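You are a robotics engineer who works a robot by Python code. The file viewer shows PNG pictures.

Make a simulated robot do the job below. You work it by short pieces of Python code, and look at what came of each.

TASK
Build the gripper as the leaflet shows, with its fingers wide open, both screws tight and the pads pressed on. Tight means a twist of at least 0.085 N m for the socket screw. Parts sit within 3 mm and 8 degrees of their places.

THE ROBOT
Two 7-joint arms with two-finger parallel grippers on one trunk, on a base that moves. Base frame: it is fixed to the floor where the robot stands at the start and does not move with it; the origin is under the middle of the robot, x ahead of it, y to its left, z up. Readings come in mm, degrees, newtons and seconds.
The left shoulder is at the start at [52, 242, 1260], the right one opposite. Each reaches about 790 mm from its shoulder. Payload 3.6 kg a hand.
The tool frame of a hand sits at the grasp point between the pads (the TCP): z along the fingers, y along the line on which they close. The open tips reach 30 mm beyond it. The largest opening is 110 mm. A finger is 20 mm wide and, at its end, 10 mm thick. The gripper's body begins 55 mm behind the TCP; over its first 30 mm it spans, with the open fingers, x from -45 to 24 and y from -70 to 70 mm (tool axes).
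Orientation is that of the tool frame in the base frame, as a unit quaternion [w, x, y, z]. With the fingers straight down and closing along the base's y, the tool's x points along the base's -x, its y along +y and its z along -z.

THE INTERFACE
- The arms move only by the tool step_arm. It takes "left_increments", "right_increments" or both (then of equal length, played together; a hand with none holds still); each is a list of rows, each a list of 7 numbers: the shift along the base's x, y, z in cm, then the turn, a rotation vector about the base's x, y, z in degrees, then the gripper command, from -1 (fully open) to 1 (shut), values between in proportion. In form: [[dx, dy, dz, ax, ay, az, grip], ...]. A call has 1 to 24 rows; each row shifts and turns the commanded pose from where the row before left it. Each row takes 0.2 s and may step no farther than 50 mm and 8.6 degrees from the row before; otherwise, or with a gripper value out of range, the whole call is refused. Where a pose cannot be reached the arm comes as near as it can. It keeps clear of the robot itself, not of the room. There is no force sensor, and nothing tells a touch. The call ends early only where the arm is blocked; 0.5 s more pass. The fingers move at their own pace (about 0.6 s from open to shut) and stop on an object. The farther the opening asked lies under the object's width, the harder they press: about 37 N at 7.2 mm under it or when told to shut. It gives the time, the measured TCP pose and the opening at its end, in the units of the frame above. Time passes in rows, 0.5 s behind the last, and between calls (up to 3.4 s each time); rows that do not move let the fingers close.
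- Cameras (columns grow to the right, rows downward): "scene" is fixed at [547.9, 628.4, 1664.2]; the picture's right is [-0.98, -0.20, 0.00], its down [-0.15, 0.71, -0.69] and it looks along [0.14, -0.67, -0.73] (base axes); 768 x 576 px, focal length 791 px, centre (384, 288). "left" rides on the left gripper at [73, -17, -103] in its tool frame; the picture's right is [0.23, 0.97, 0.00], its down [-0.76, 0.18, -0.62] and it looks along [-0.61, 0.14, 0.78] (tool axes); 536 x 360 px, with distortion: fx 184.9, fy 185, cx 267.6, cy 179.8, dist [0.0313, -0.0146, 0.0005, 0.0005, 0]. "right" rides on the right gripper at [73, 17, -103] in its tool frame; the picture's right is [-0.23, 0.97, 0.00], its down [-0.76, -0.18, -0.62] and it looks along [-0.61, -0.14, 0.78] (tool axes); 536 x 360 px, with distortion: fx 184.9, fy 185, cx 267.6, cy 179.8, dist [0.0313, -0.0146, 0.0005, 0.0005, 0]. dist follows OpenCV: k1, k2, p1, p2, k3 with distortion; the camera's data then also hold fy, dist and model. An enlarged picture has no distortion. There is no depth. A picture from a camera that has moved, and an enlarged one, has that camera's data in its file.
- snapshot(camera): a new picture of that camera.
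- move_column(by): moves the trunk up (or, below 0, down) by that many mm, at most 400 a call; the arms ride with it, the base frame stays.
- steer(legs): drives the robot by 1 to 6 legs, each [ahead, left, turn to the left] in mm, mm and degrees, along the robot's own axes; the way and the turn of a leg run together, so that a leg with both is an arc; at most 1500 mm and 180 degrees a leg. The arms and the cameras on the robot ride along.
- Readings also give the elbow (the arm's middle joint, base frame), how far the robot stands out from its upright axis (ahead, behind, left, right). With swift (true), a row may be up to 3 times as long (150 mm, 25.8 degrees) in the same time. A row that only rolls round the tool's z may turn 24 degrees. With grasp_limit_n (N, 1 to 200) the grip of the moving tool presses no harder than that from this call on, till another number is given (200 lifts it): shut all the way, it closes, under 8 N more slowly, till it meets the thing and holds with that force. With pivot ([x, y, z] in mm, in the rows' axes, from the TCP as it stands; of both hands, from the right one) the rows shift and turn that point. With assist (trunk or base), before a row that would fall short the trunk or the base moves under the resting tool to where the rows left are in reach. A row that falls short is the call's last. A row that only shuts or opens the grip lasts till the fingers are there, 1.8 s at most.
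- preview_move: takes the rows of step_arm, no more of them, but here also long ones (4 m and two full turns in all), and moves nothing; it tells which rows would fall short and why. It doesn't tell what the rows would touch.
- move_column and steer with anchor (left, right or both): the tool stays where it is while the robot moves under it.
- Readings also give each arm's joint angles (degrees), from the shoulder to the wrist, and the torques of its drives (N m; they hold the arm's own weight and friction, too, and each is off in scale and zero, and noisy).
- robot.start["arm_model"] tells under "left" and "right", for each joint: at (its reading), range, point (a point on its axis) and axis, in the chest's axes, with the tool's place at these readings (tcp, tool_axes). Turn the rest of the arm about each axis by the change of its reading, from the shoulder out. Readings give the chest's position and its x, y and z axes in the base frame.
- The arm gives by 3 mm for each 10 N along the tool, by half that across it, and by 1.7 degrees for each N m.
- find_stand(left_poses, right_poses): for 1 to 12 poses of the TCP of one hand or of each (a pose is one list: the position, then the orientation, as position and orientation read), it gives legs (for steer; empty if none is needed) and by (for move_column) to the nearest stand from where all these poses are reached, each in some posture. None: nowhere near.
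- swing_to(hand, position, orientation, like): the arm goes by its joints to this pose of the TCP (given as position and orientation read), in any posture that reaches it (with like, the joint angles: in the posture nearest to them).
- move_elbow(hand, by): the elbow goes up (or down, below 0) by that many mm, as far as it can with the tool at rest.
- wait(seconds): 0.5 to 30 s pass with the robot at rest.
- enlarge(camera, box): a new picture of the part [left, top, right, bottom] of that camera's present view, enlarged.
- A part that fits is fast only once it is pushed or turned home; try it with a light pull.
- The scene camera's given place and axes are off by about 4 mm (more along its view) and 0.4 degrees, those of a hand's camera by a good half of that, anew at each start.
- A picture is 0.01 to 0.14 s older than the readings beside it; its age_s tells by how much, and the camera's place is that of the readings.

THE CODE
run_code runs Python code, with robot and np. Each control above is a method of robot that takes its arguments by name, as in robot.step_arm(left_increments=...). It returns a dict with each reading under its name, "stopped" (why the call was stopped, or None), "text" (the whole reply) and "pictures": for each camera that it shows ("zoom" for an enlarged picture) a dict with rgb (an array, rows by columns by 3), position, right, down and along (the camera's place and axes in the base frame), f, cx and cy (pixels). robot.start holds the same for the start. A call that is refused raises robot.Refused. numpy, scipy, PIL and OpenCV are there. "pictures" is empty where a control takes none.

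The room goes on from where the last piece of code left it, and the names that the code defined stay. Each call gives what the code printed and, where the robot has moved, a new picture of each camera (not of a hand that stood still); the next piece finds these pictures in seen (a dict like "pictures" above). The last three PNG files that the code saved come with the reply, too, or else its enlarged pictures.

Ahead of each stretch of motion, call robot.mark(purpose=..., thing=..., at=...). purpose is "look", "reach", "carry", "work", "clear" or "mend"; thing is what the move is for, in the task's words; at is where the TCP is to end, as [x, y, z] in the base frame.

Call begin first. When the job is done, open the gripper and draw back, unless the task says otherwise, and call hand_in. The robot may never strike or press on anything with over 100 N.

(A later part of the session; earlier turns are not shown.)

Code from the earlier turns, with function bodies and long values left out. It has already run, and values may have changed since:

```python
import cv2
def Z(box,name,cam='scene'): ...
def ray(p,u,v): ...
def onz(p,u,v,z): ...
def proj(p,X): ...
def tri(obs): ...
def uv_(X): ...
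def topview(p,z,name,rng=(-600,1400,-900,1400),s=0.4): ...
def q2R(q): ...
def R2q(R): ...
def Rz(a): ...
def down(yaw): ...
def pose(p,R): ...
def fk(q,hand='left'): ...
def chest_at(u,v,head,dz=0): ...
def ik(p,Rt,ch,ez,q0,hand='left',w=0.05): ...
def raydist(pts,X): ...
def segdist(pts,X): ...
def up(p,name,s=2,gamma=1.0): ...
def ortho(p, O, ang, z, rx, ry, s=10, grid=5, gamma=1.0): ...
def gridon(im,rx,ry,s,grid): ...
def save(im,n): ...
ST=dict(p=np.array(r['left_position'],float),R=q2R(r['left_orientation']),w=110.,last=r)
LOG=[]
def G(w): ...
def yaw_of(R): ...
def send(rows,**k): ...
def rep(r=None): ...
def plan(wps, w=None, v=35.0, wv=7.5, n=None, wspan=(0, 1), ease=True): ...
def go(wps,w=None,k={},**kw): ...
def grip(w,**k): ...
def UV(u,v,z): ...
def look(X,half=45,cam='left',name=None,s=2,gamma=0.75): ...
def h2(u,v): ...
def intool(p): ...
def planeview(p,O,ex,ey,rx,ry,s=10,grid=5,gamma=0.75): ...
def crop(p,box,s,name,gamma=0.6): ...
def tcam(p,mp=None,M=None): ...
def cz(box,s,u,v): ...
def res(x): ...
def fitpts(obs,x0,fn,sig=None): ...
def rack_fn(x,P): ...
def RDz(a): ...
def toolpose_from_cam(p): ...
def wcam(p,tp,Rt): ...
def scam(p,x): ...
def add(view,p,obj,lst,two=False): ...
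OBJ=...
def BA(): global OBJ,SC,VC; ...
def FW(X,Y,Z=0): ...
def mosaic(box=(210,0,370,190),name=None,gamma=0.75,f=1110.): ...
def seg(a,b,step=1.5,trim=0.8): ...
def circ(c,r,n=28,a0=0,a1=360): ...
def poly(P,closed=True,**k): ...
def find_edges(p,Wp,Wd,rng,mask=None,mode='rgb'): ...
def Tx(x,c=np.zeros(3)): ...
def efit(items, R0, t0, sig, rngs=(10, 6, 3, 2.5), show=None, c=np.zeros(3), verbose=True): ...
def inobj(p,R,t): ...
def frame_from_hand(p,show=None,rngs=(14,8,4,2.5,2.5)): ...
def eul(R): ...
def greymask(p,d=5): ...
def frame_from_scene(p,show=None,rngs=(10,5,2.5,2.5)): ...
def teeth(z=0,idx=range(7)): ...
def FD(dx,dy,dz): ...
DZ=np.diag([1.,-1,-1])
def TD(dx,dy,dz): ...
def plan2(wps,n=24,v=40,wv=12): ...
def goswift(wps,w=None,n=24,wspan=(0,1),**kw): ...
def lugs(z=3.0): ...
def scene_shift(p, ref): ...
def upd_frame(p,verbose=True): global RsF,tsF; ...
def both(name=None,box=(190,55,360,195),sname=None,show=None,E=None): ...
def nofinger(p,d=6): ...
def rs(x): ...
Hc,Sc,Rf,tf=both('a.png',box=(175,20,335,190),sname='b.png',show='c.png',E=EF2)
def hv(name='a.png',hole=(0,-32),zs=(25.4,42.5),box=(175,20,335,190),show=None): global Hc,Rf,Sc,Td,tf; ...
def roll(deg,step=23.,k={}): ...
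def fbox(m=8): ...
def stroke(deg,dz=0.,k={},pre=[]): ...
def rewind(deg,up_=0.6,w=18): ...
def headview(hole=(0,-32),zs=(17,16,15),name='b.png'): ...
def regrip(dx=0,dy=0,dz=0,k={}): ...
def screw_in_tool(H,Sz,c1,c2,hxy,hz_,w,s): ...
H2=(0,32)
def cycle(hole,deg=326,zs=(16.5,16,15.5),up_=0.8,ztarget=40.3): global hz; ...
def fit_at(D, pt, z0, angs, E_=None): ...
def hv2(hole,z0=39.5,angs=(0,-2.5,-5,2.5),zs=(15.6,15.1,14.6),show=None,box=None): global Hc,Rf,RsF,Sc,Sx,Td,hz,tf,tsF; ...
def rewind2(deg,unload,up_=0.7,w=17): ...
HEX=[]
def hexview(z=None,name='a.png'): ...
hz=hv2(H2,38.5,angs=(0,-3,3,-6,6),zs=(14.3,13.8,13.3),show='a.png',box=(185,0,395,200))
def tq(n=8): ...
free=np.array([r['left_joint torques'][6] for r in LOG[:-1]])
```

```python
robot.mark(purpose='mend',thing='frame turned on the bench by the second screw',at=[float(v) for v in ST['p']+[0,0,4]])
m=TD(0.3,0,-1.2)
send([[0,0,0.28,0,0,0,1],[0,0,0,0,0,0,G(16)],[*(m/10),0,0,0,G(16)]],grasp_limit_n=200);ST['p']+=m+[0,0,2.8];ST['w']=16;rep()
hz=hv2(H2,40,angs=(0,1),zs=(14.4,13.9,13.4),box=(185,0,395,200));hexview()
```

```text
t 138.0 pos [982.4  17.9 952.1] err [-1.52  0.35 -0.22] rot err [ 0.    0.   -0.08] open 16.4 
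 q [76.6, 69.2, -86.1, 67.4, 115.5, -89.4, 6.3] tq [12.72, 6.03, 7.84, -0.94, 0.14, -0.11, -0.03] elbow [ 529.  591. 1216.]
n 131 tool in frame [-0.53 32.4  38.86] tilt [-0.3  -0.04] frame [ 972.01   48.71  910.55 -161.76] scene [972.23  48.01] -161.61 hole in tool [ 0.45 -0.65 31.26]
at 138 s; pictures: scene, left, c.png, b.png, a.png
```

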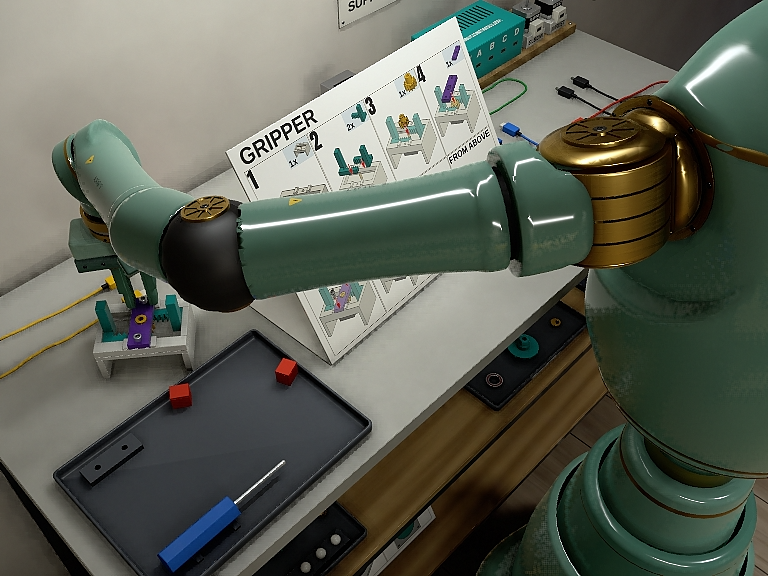

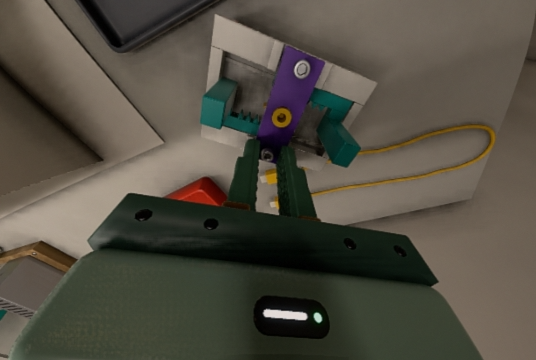

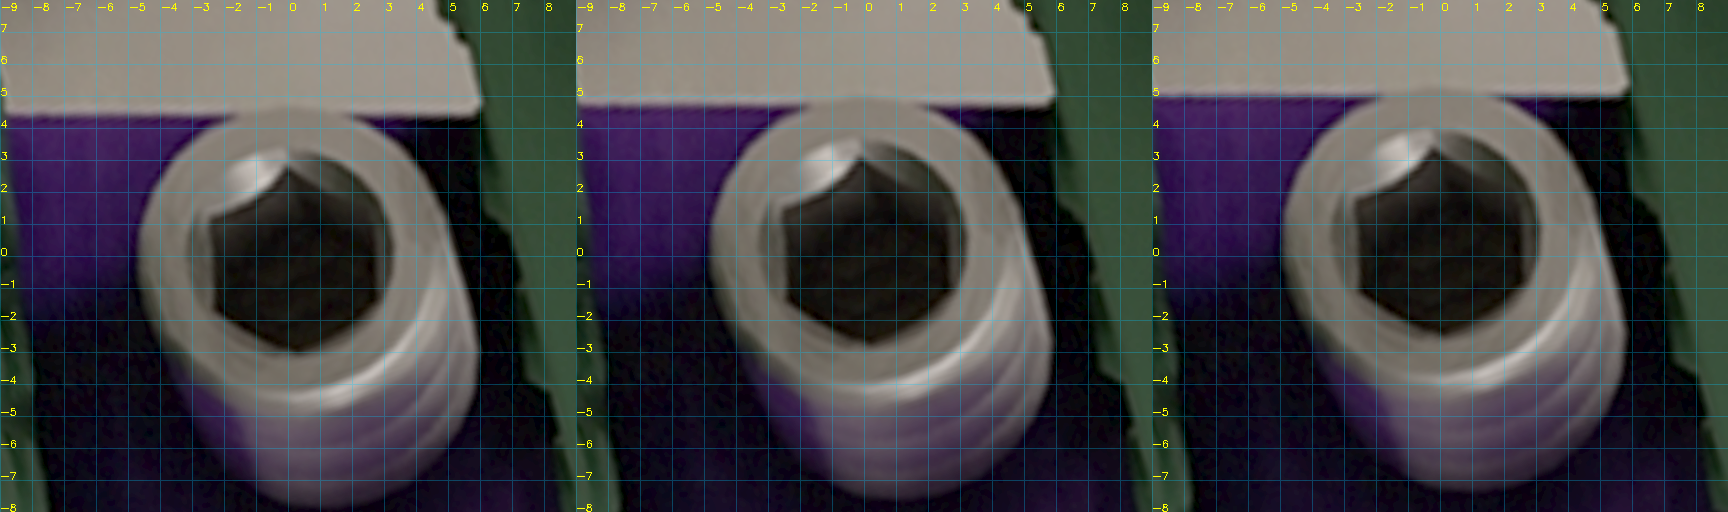

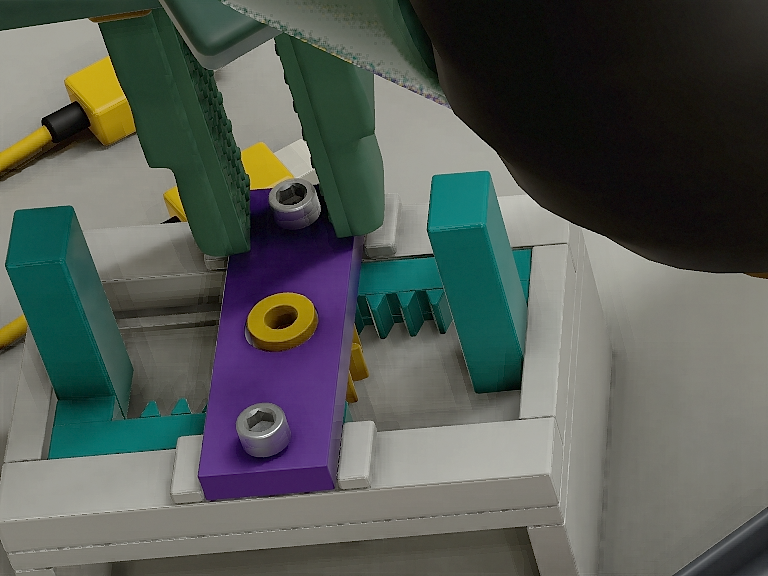

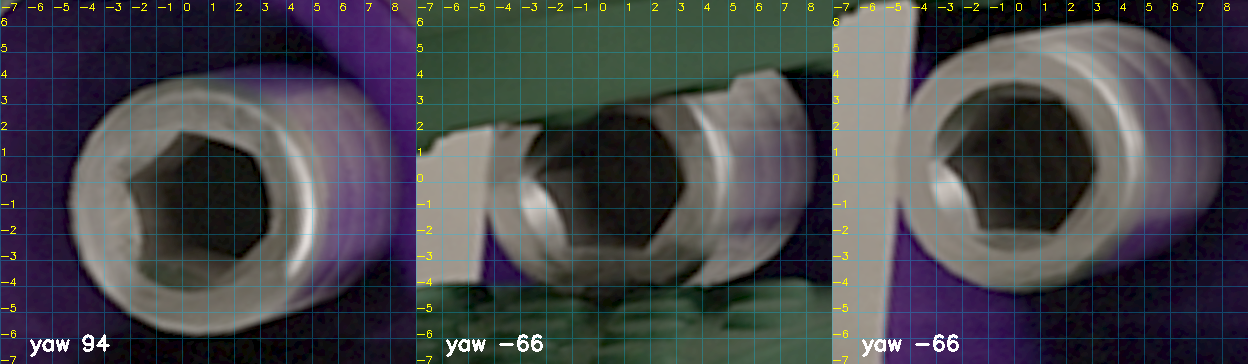

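```python
EBh=np.vstack([poly([(-12.9,20,0),(-12.9,-40,0),(12.9,-40,0),(12.9,20,0)],False,step=1.2),seg((-5,40,0),(5,40,0),0.7)])
EBs2=np.vstack([poly([(-12.9,15,0),(-12.9,-40,0),(12.9,-40,0),(12.9,15,0)],False,step=1.2)])
R2,t2=efit([(Hc,EBh,nofinger(Hc),'rgb'),(Sc,EBs2,nofinger(Sc),'rgb')],np.eye(3),np.array([0,0,7.7]),[2,2,2,.05,.05,1],(4,3,2.5),show=['a.png','b.png']);print(t2,eul(R2))
save(np.vstack([np.hstack([ortho(c,np.array(h),0,z,(-8,8),(-8,8),s=26,grid=1,gamma=0.6) for h,z in(((0,32),14),((0,-32),15),((0,0),11))]) for c in(Hc,Sc)]),'c.png')
```

```text
fit dx [-0.23 -0.11  0.89  0.01 -0.   -0.14] n 229 med|e| 0.26 sd [0.03 0.03 0.09 0.05 0.05 0.07]
[-0.23 -0.11  8.59] [ 0.01 -0.   -0.14]
at 138 s; pictures: a.png, b.png, c.png
```

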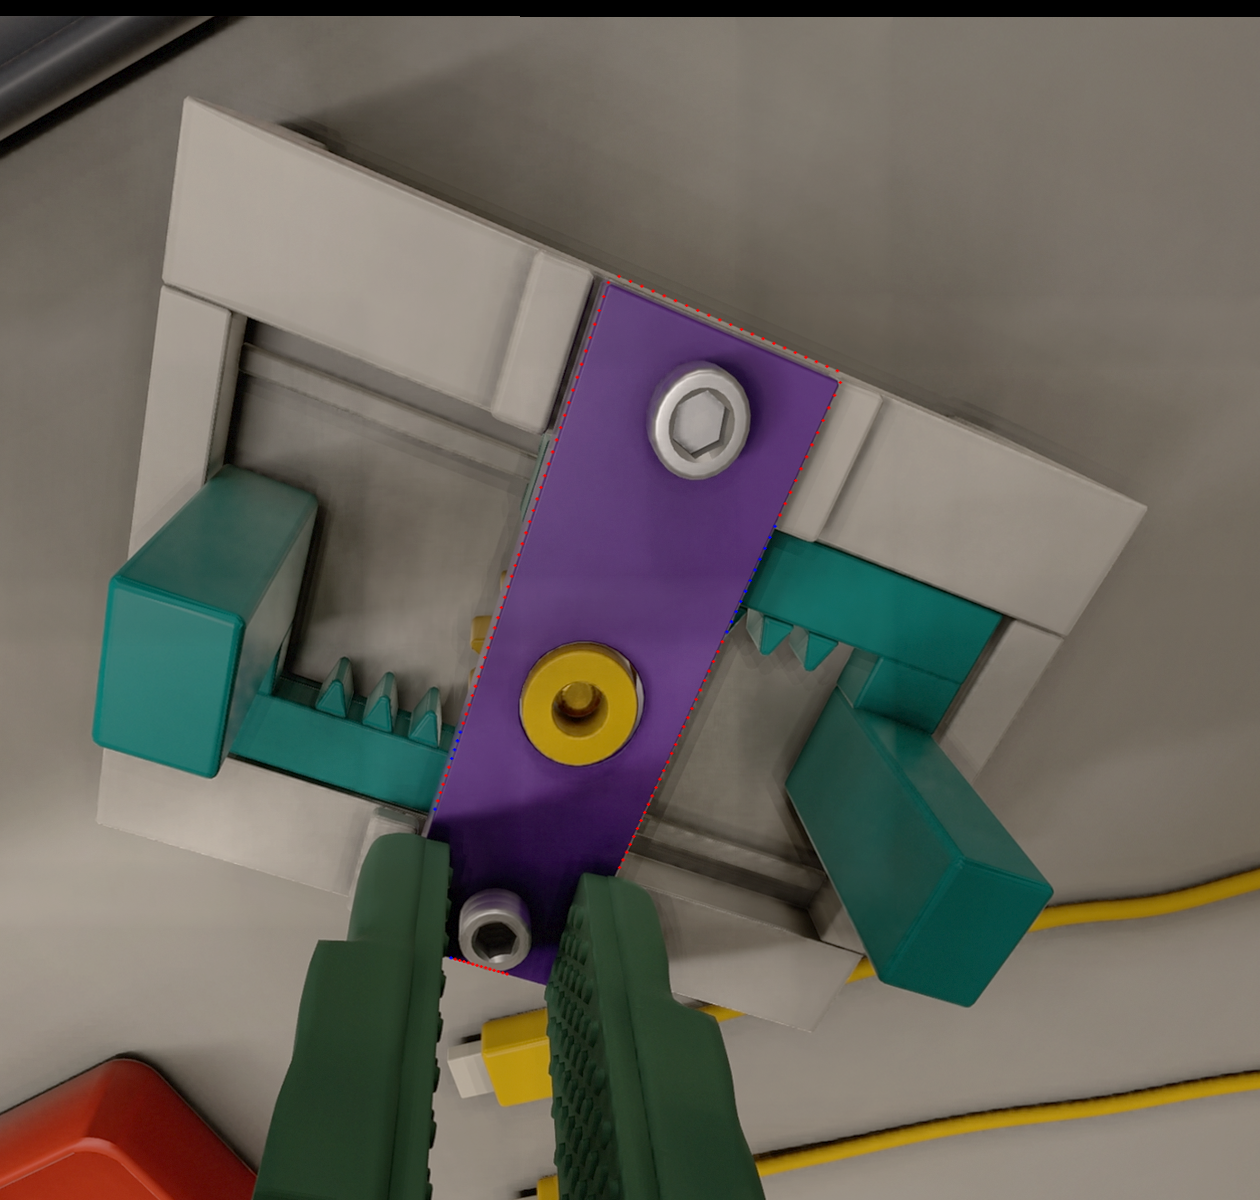

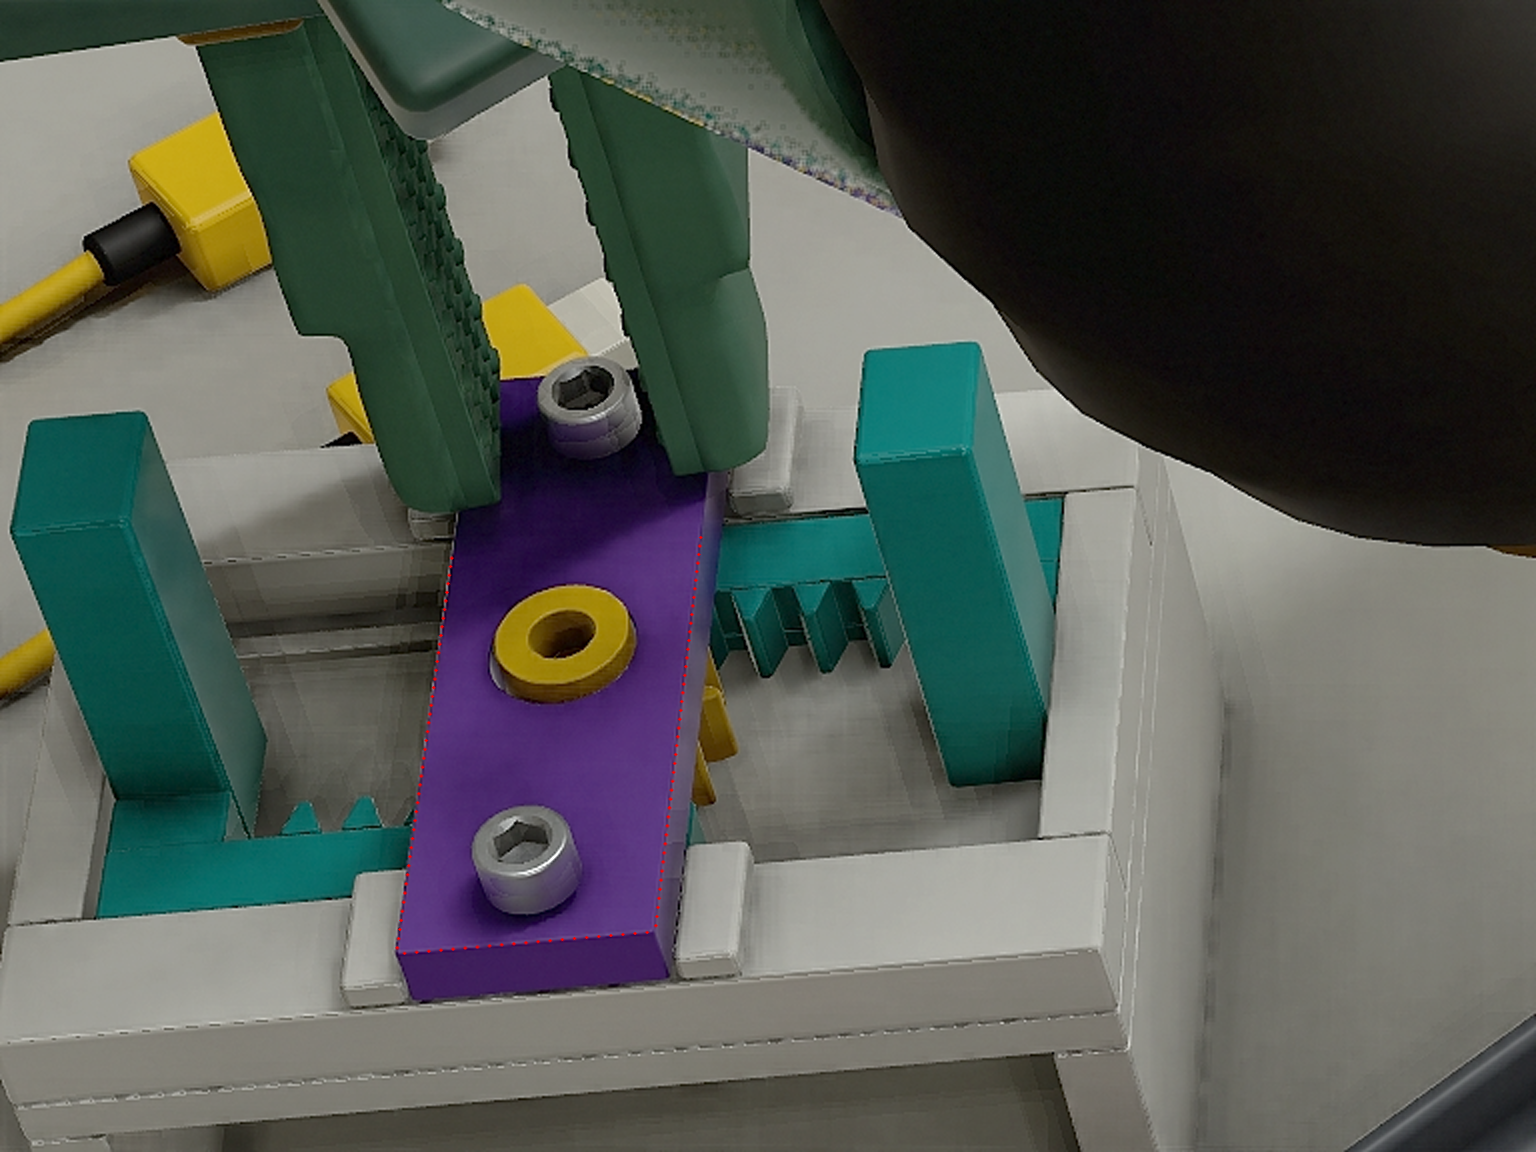

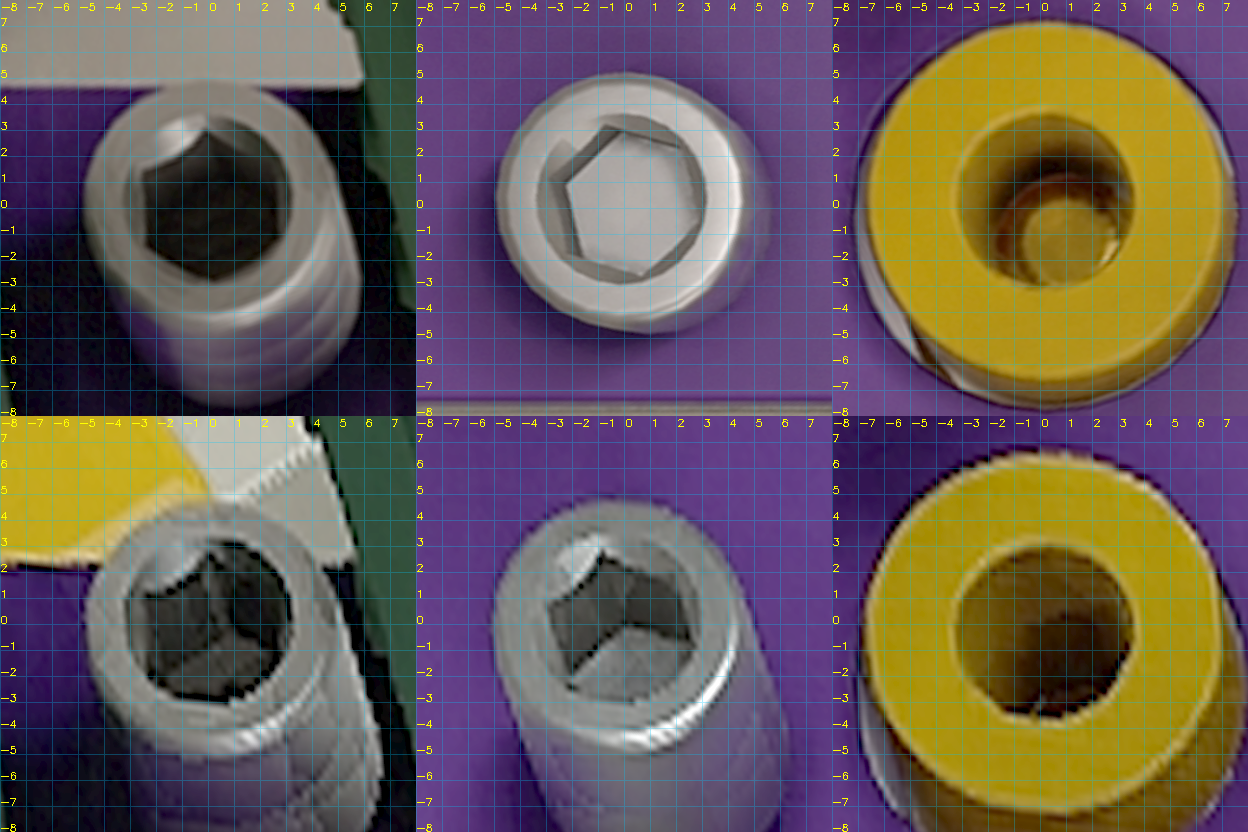

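```python
stroke(44,0,pre=regrip(0.25,-0.5,-1.3))
OBJ['frame']=np.r_[ST['p'][:2]-(Rz(-118)@[0,32,0])[:2],910.55,-118]
hz=hv2(H2,40,angs=(0,-3,-6,-10,-15),zs=(14.5,14,13.5),box=(170,0,395,205),show='a.png')
```

```text
t 139.7 pos [983.   17.5 952.7] err [-0.36 -0.08 -0.92] rot err [ 0.16  0.2  -0.01] open 7.5 
 q [77.9, 69.1, -87.7, 67.6, 115.9, -89.3, 50.7] tq [13.43, 4.99, 7.83, -0.92, 0.17, -0.11, 0.05] elbow [ 532.  588. 1218.]
n 174 tool in frame [ 0.12 31.94 40.84] tilt [-0.39  0.05] frame [ 955.54   34.33  910.55 -124.92] scene [955.7   35.71] -125.14 hole in tool [-0.   -0.11 33.24]
at 140 s; pictures: scene, left, a.png, c.png, b.png
```

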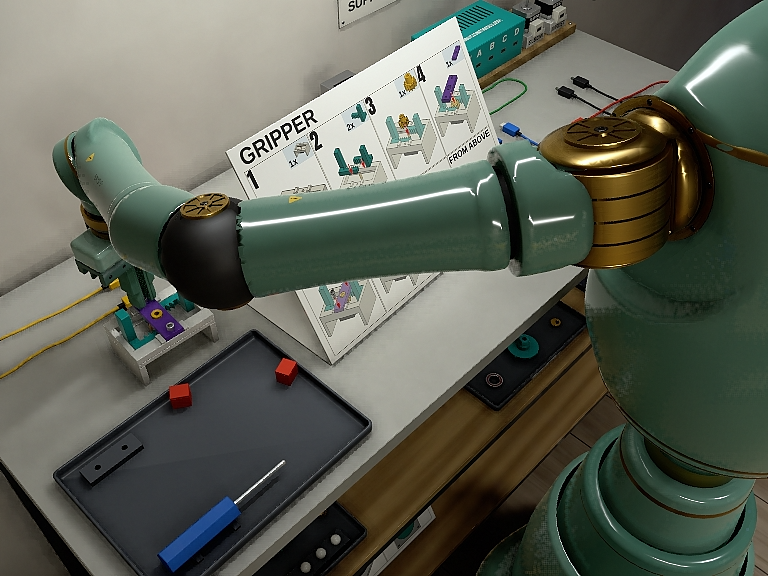

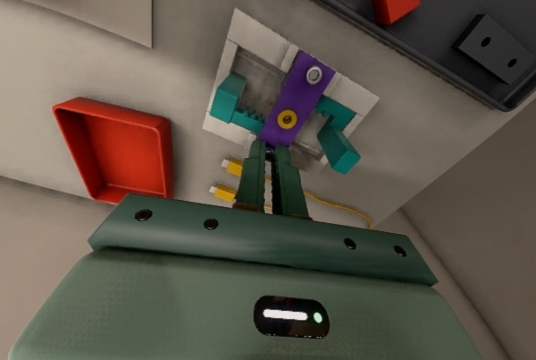

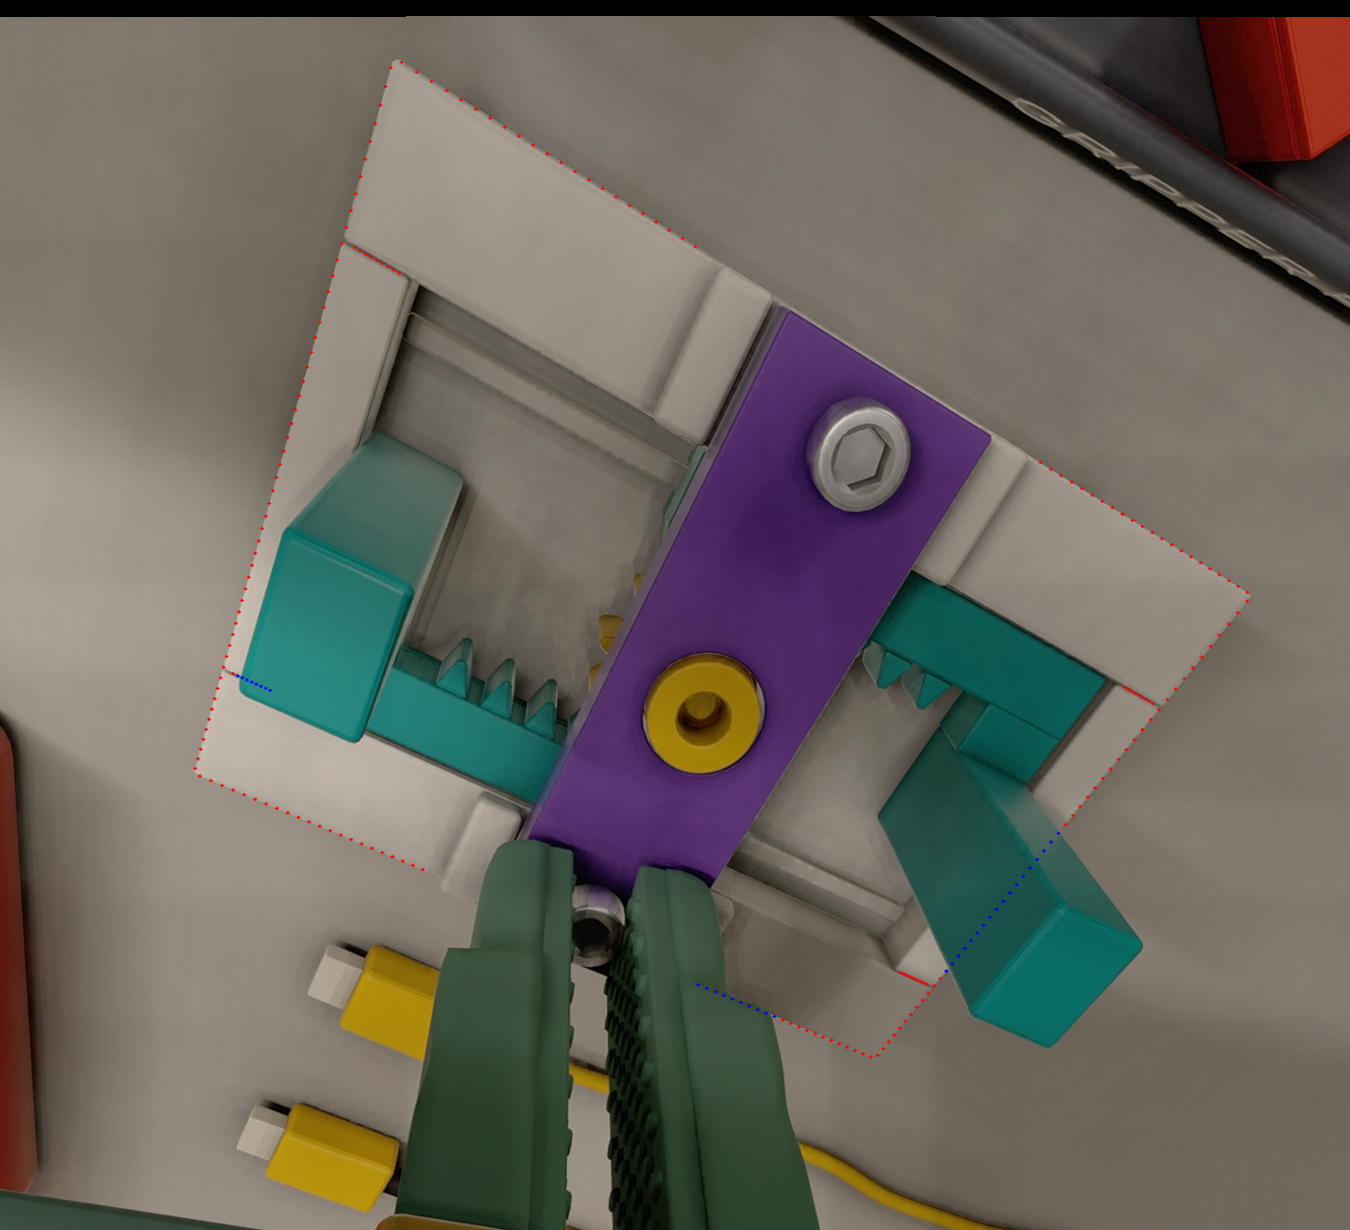

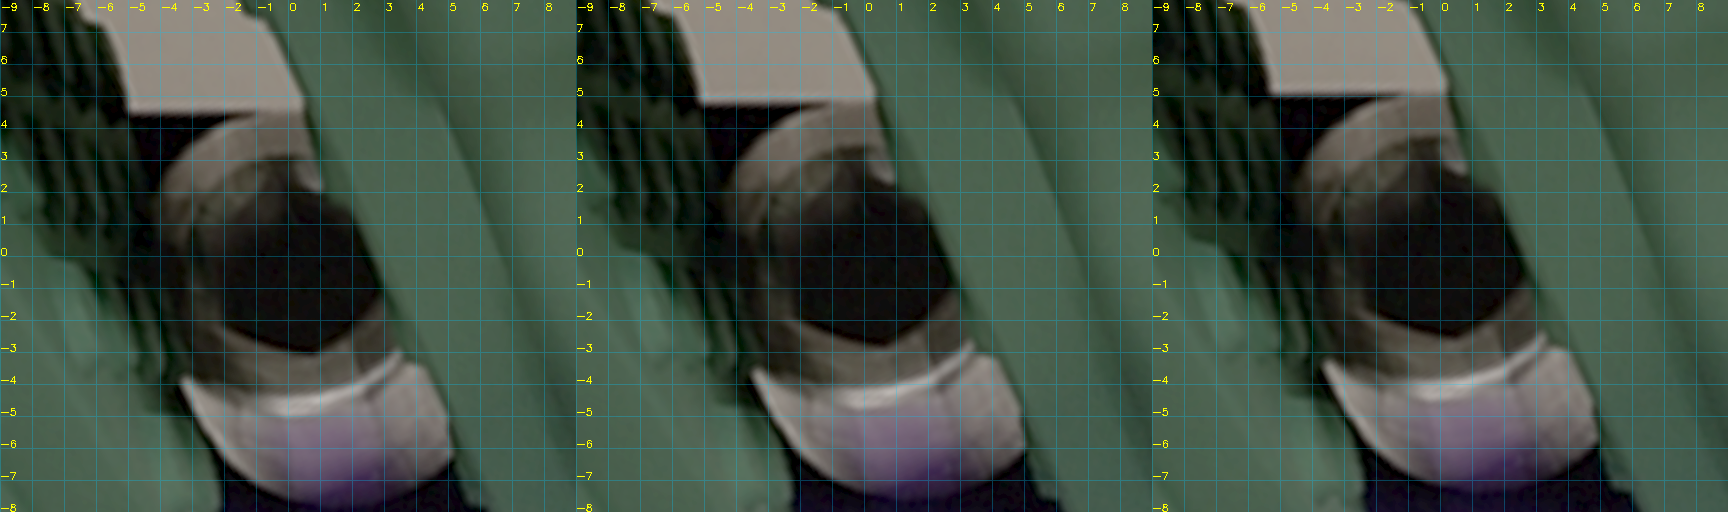

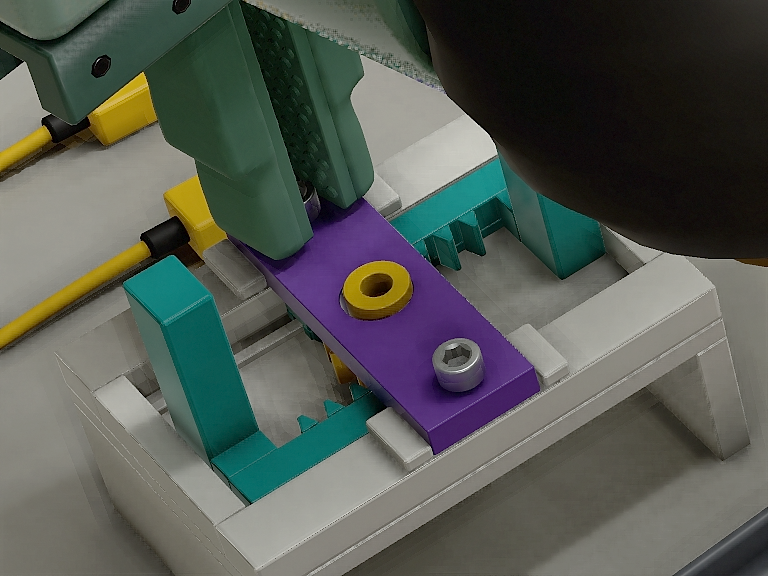

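```python
import inspect
print(ST['p'],ST['yaw'],ST['w']);print(OBJ);rep()
hv2(H2,z0=40.84,zs=(14.6,14.0,13.4))
p=robot.snapshot(camera='scene')['pictures']['scene'];save(p['rgb'],'a.png')
```

```text
[983.36  17.58 953.62] -22.0 0
{'frame': array([ 955.54,   34.33,  910.55, -124.92]), 'rack1': array([ 859.51,  180.78,  872.57, -122.11]), 's1': array([937.52, 199.61, 880.33,   0.  ]), 's2': array([956.49, 230.25, 880.28,   0.  ]), 'gear': array([712.85, 143.85, 884.11,   0.  ]), 'pad2': array([900.03, 118.72, 883.5 ,   0.  ]), 'bar': array([ 777.14,  108.95,  870.9 , -125.05]), 'pad1': array([783.5 ,  57.08, 884.69,   0.  ])}
t 139.7 pos [983.   17.5 952.7] err [-0.36 -0.08 -0.92] rot err [ 0.16  0.2  -0.01] open 7.5 
 q [77.9, 69.1, -87.7, 67.6, 115.9, -89.3, 50.7] tq [13.43, 4.99, 7.83, -0.92, 0.17, -0.11, 0.05] elbow [ 532.  588. 1218.]
n 169 tool in frame [-0.07 31.98 40.77] tilt [-0.22 -0.03] frame [ 955.53   34.28  910.55 -124.96] scene [955.69  35.73] -125.12 hole in tool [ 0.01 -0.21 33.17]
at 140 s; pictures: c.png, b.png, a.png
```

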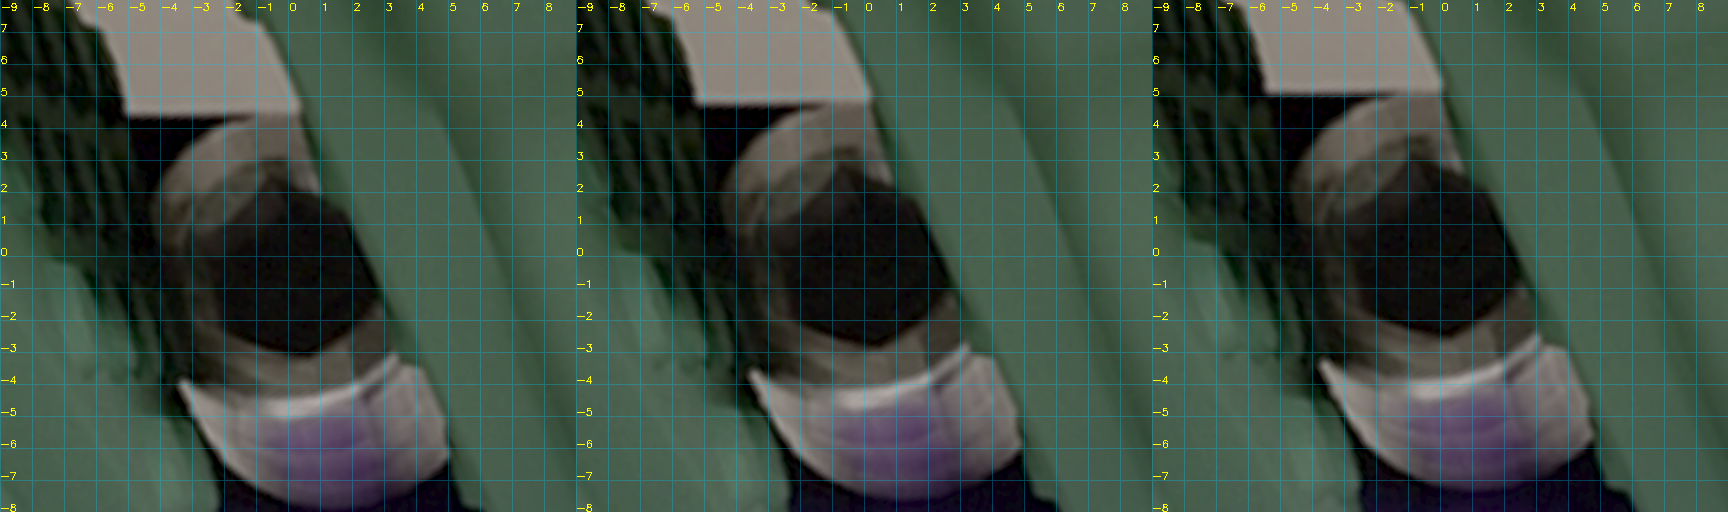

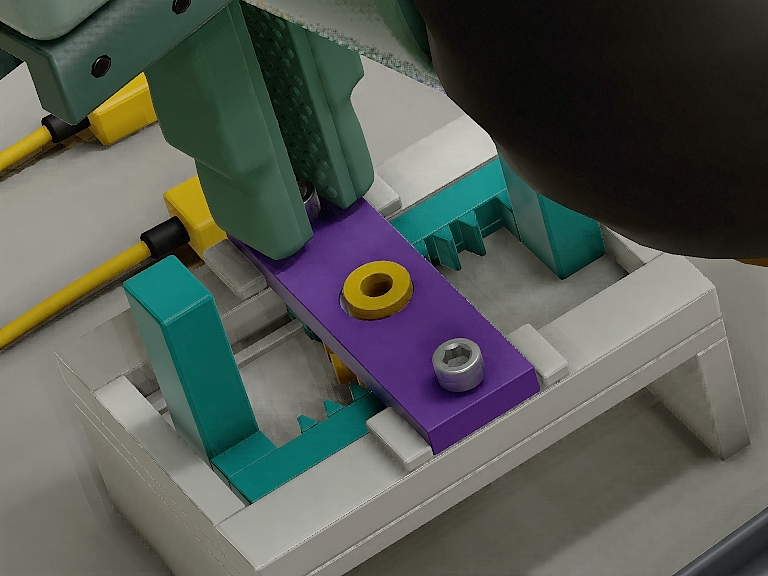

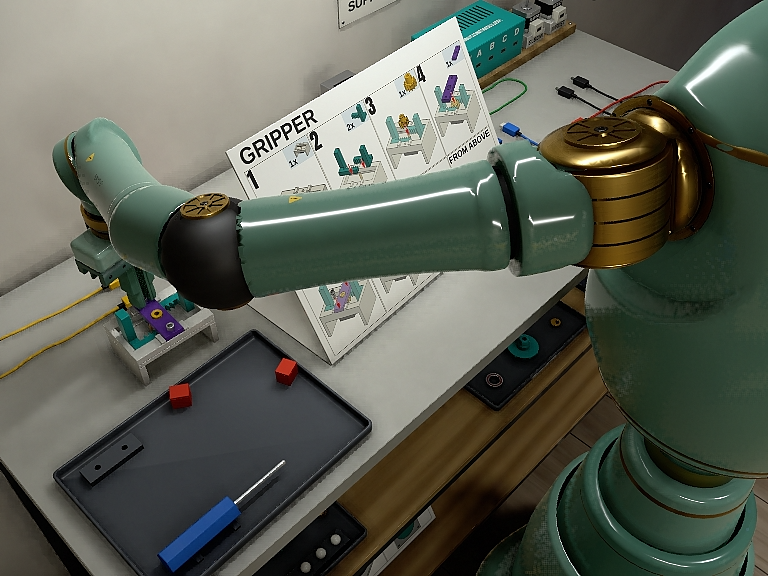

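```python
robot.mark(purpose='work',thing='far socket screw (tighten)',at=[float(x) for x in ST['p']-[0,0,5.5]])
ST['p'][2]-=5.5
r=stroke(-16,0,pre=[[0,0,-0.3,0,0,0,1],[0,0,-0.25,0,0,0,1]])
hv2(H2,z0=40.5,zs=(14.6,14.0,13.4))
```

```text
t 140.6 pos [983.1  17.6 952.6] err [-0.26  0.02  4.48] rot err [-0.33 -0.25  0.3 ] open 7.5 
 q [78.3, 69.1, -88.8, 67.4, 115.9, -88.1, 34.3] tq [7.47, 4.53, 4.43, -0.85, -0.01, -0.04, -0.11] elbow [ 533.  589. 1220.]
n 131 tool in frame [ 0.19 31.73 40.79] tilt [-0.47  0.65] frame [ 955.52   34.87  910.55 -125.75] scene [955.76  35.36] -125.00 hole in tool [ 0.1  -0.09 33.19]
at 141 s; pictures: scene, left, c.png, b.png
```

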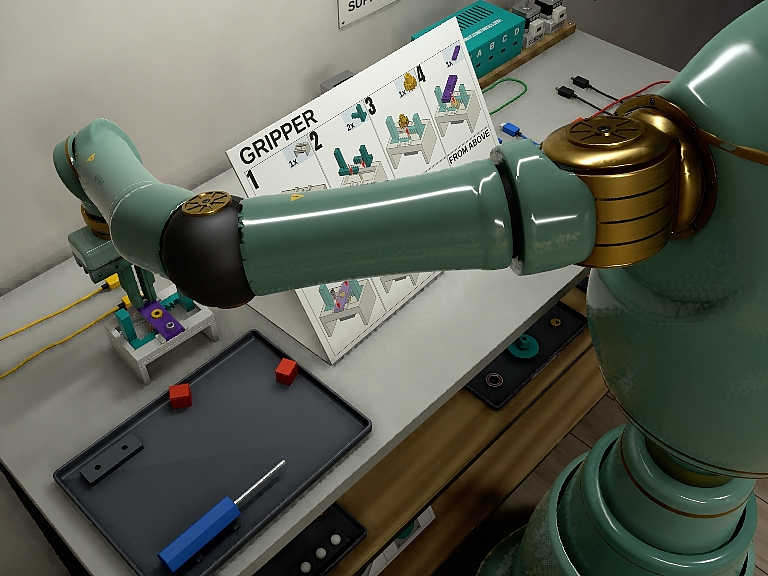

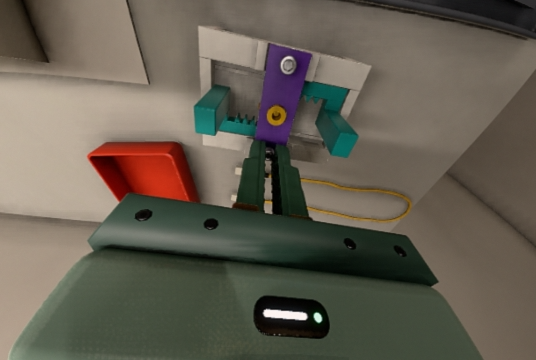

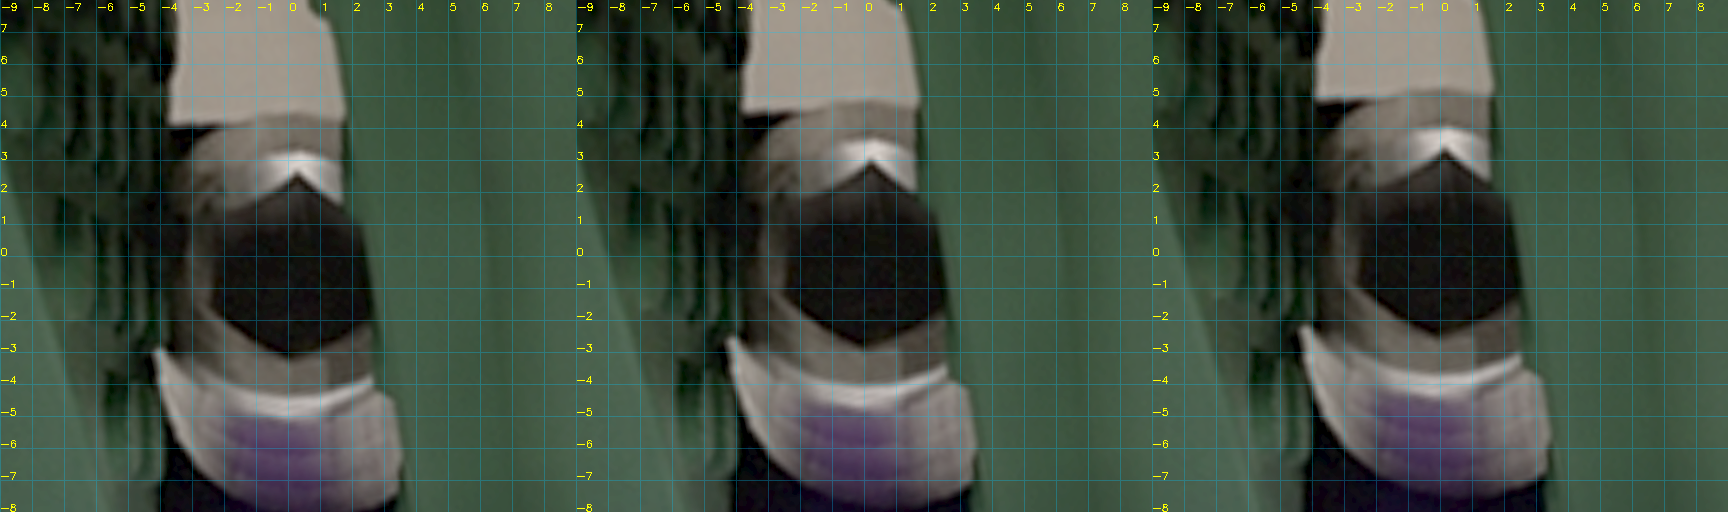

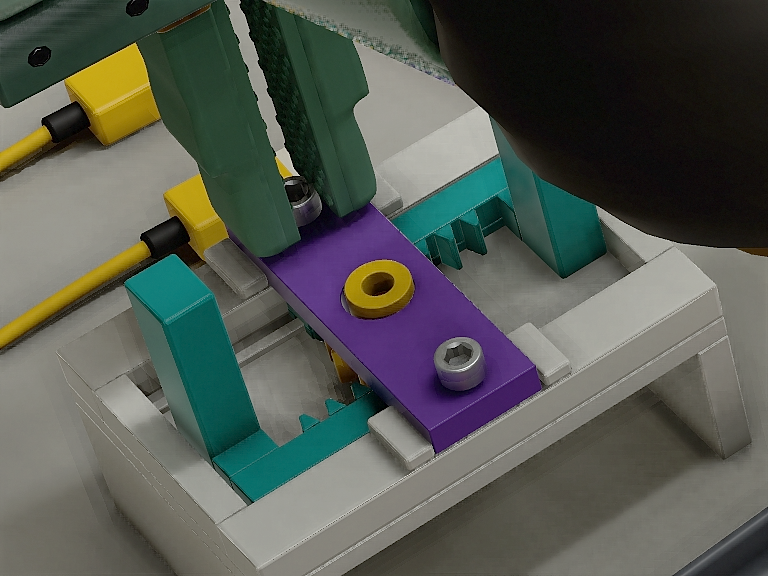

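```python
r=roll(-12)
hv2(H2,z0=40.7,zs=(14.6,14.0,13.4))
```

```text
t 141.3 pos [983.2  17.7 952.7] err [-0.16  0.12  4.58] rot err [-0.05 -0.1   0.1 ] open 7.5 
 q [77.4, 69.1, -87.4, 67.4, 115.7, -88.7, 22.4] tq [7.94, 3.81, 4.85, -0.77, 0.46, -0.26, -0.07] elbow [ 533.  590. 1220.]
n 157 tool in frame [ 0.03 31.4  40.97] tilt [-0.21  0.95] frame [ 955.24   35.7   910.55 -125.33] scene [955.56  35.39] -125.15 hole in tool [-0.07 -0.08 33.37]
at 141 s; pictures: scene, left, c.png, b.png
```

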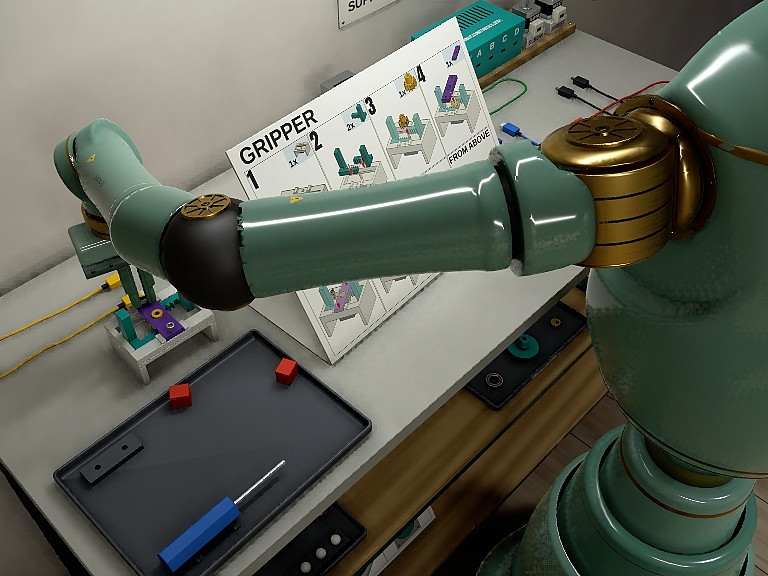

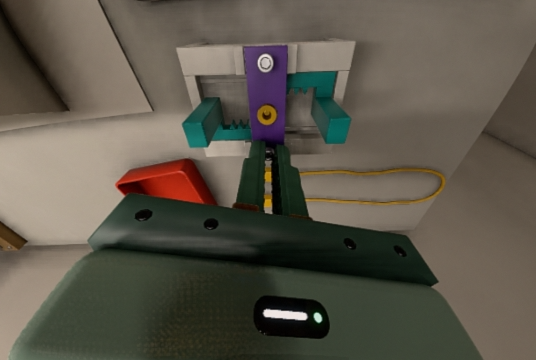

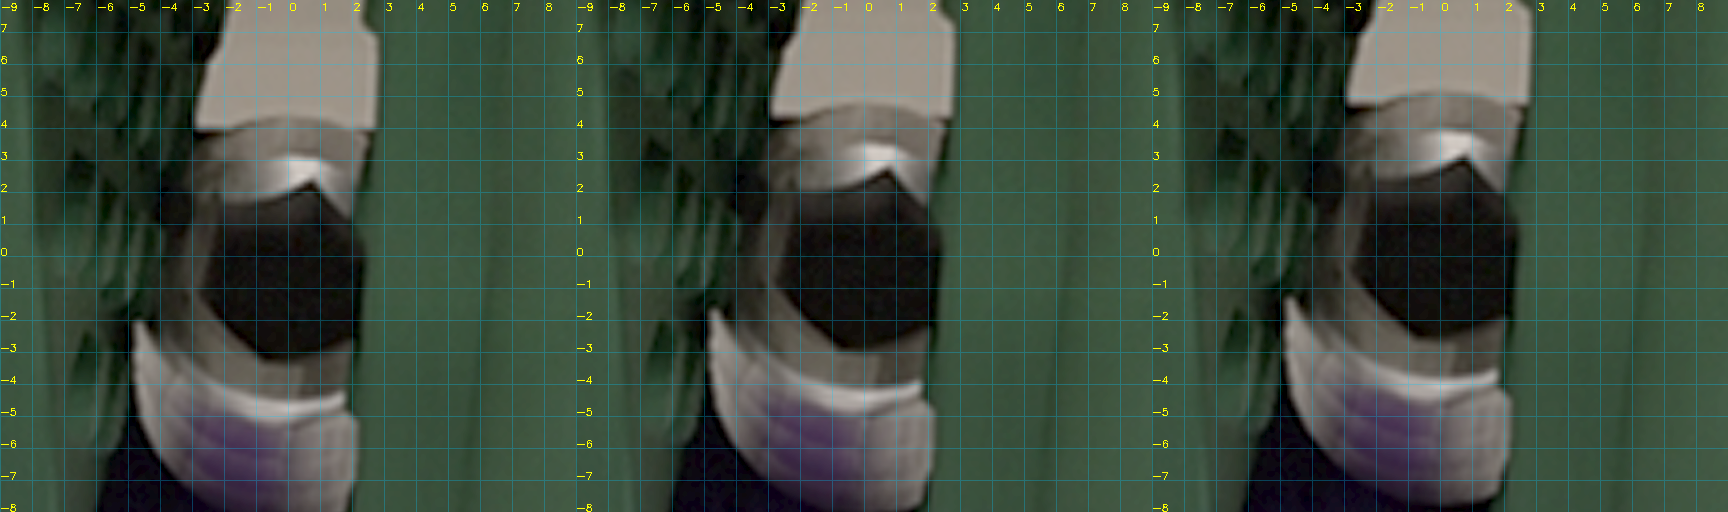

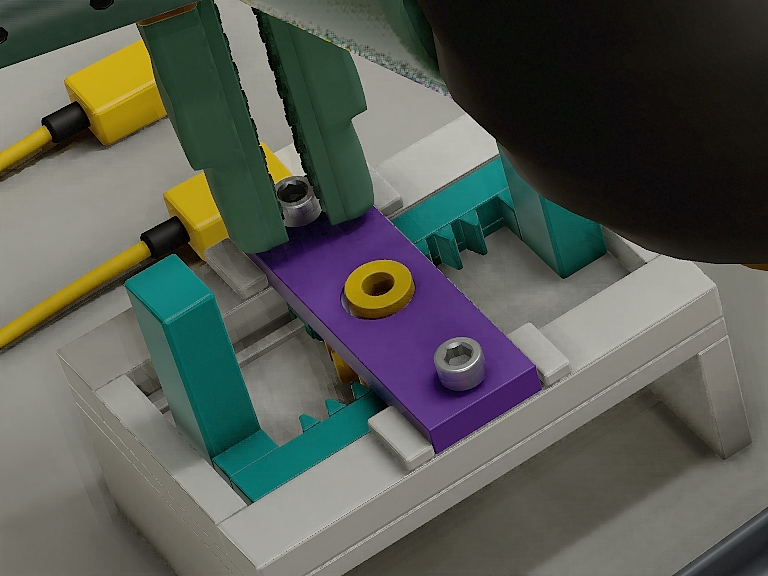

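```python
r=roll(-16)
hv2(H2,z0=40.7,zs=(14.6,14.0,13.4))
```

```text
t 141.8 pos [983.1  17.8 952.7] err [-0.26  0.22  4.58] rot err [-0.19 -0.29  0.34] open 7.5 
 q [76.1, 69.2, -85.5, 67.8, 114.9, -89.2, 6.9] tq [7.5, 4.38, 4.51, -0.38, 0.34, -0.52, -0.11] elbow [ 532.  592. 1219.]
n 160 tool in frame [-0.07 31.44 41.01] tilt [0.   0.95] frame [ 956.57   35.89  910.55 -126.96] scene [955.68  35.28] -125.15 hole in tool [-0.04 -0.06 33.41]
at 142 s; pictures: scene, left, c.png, b.png
```

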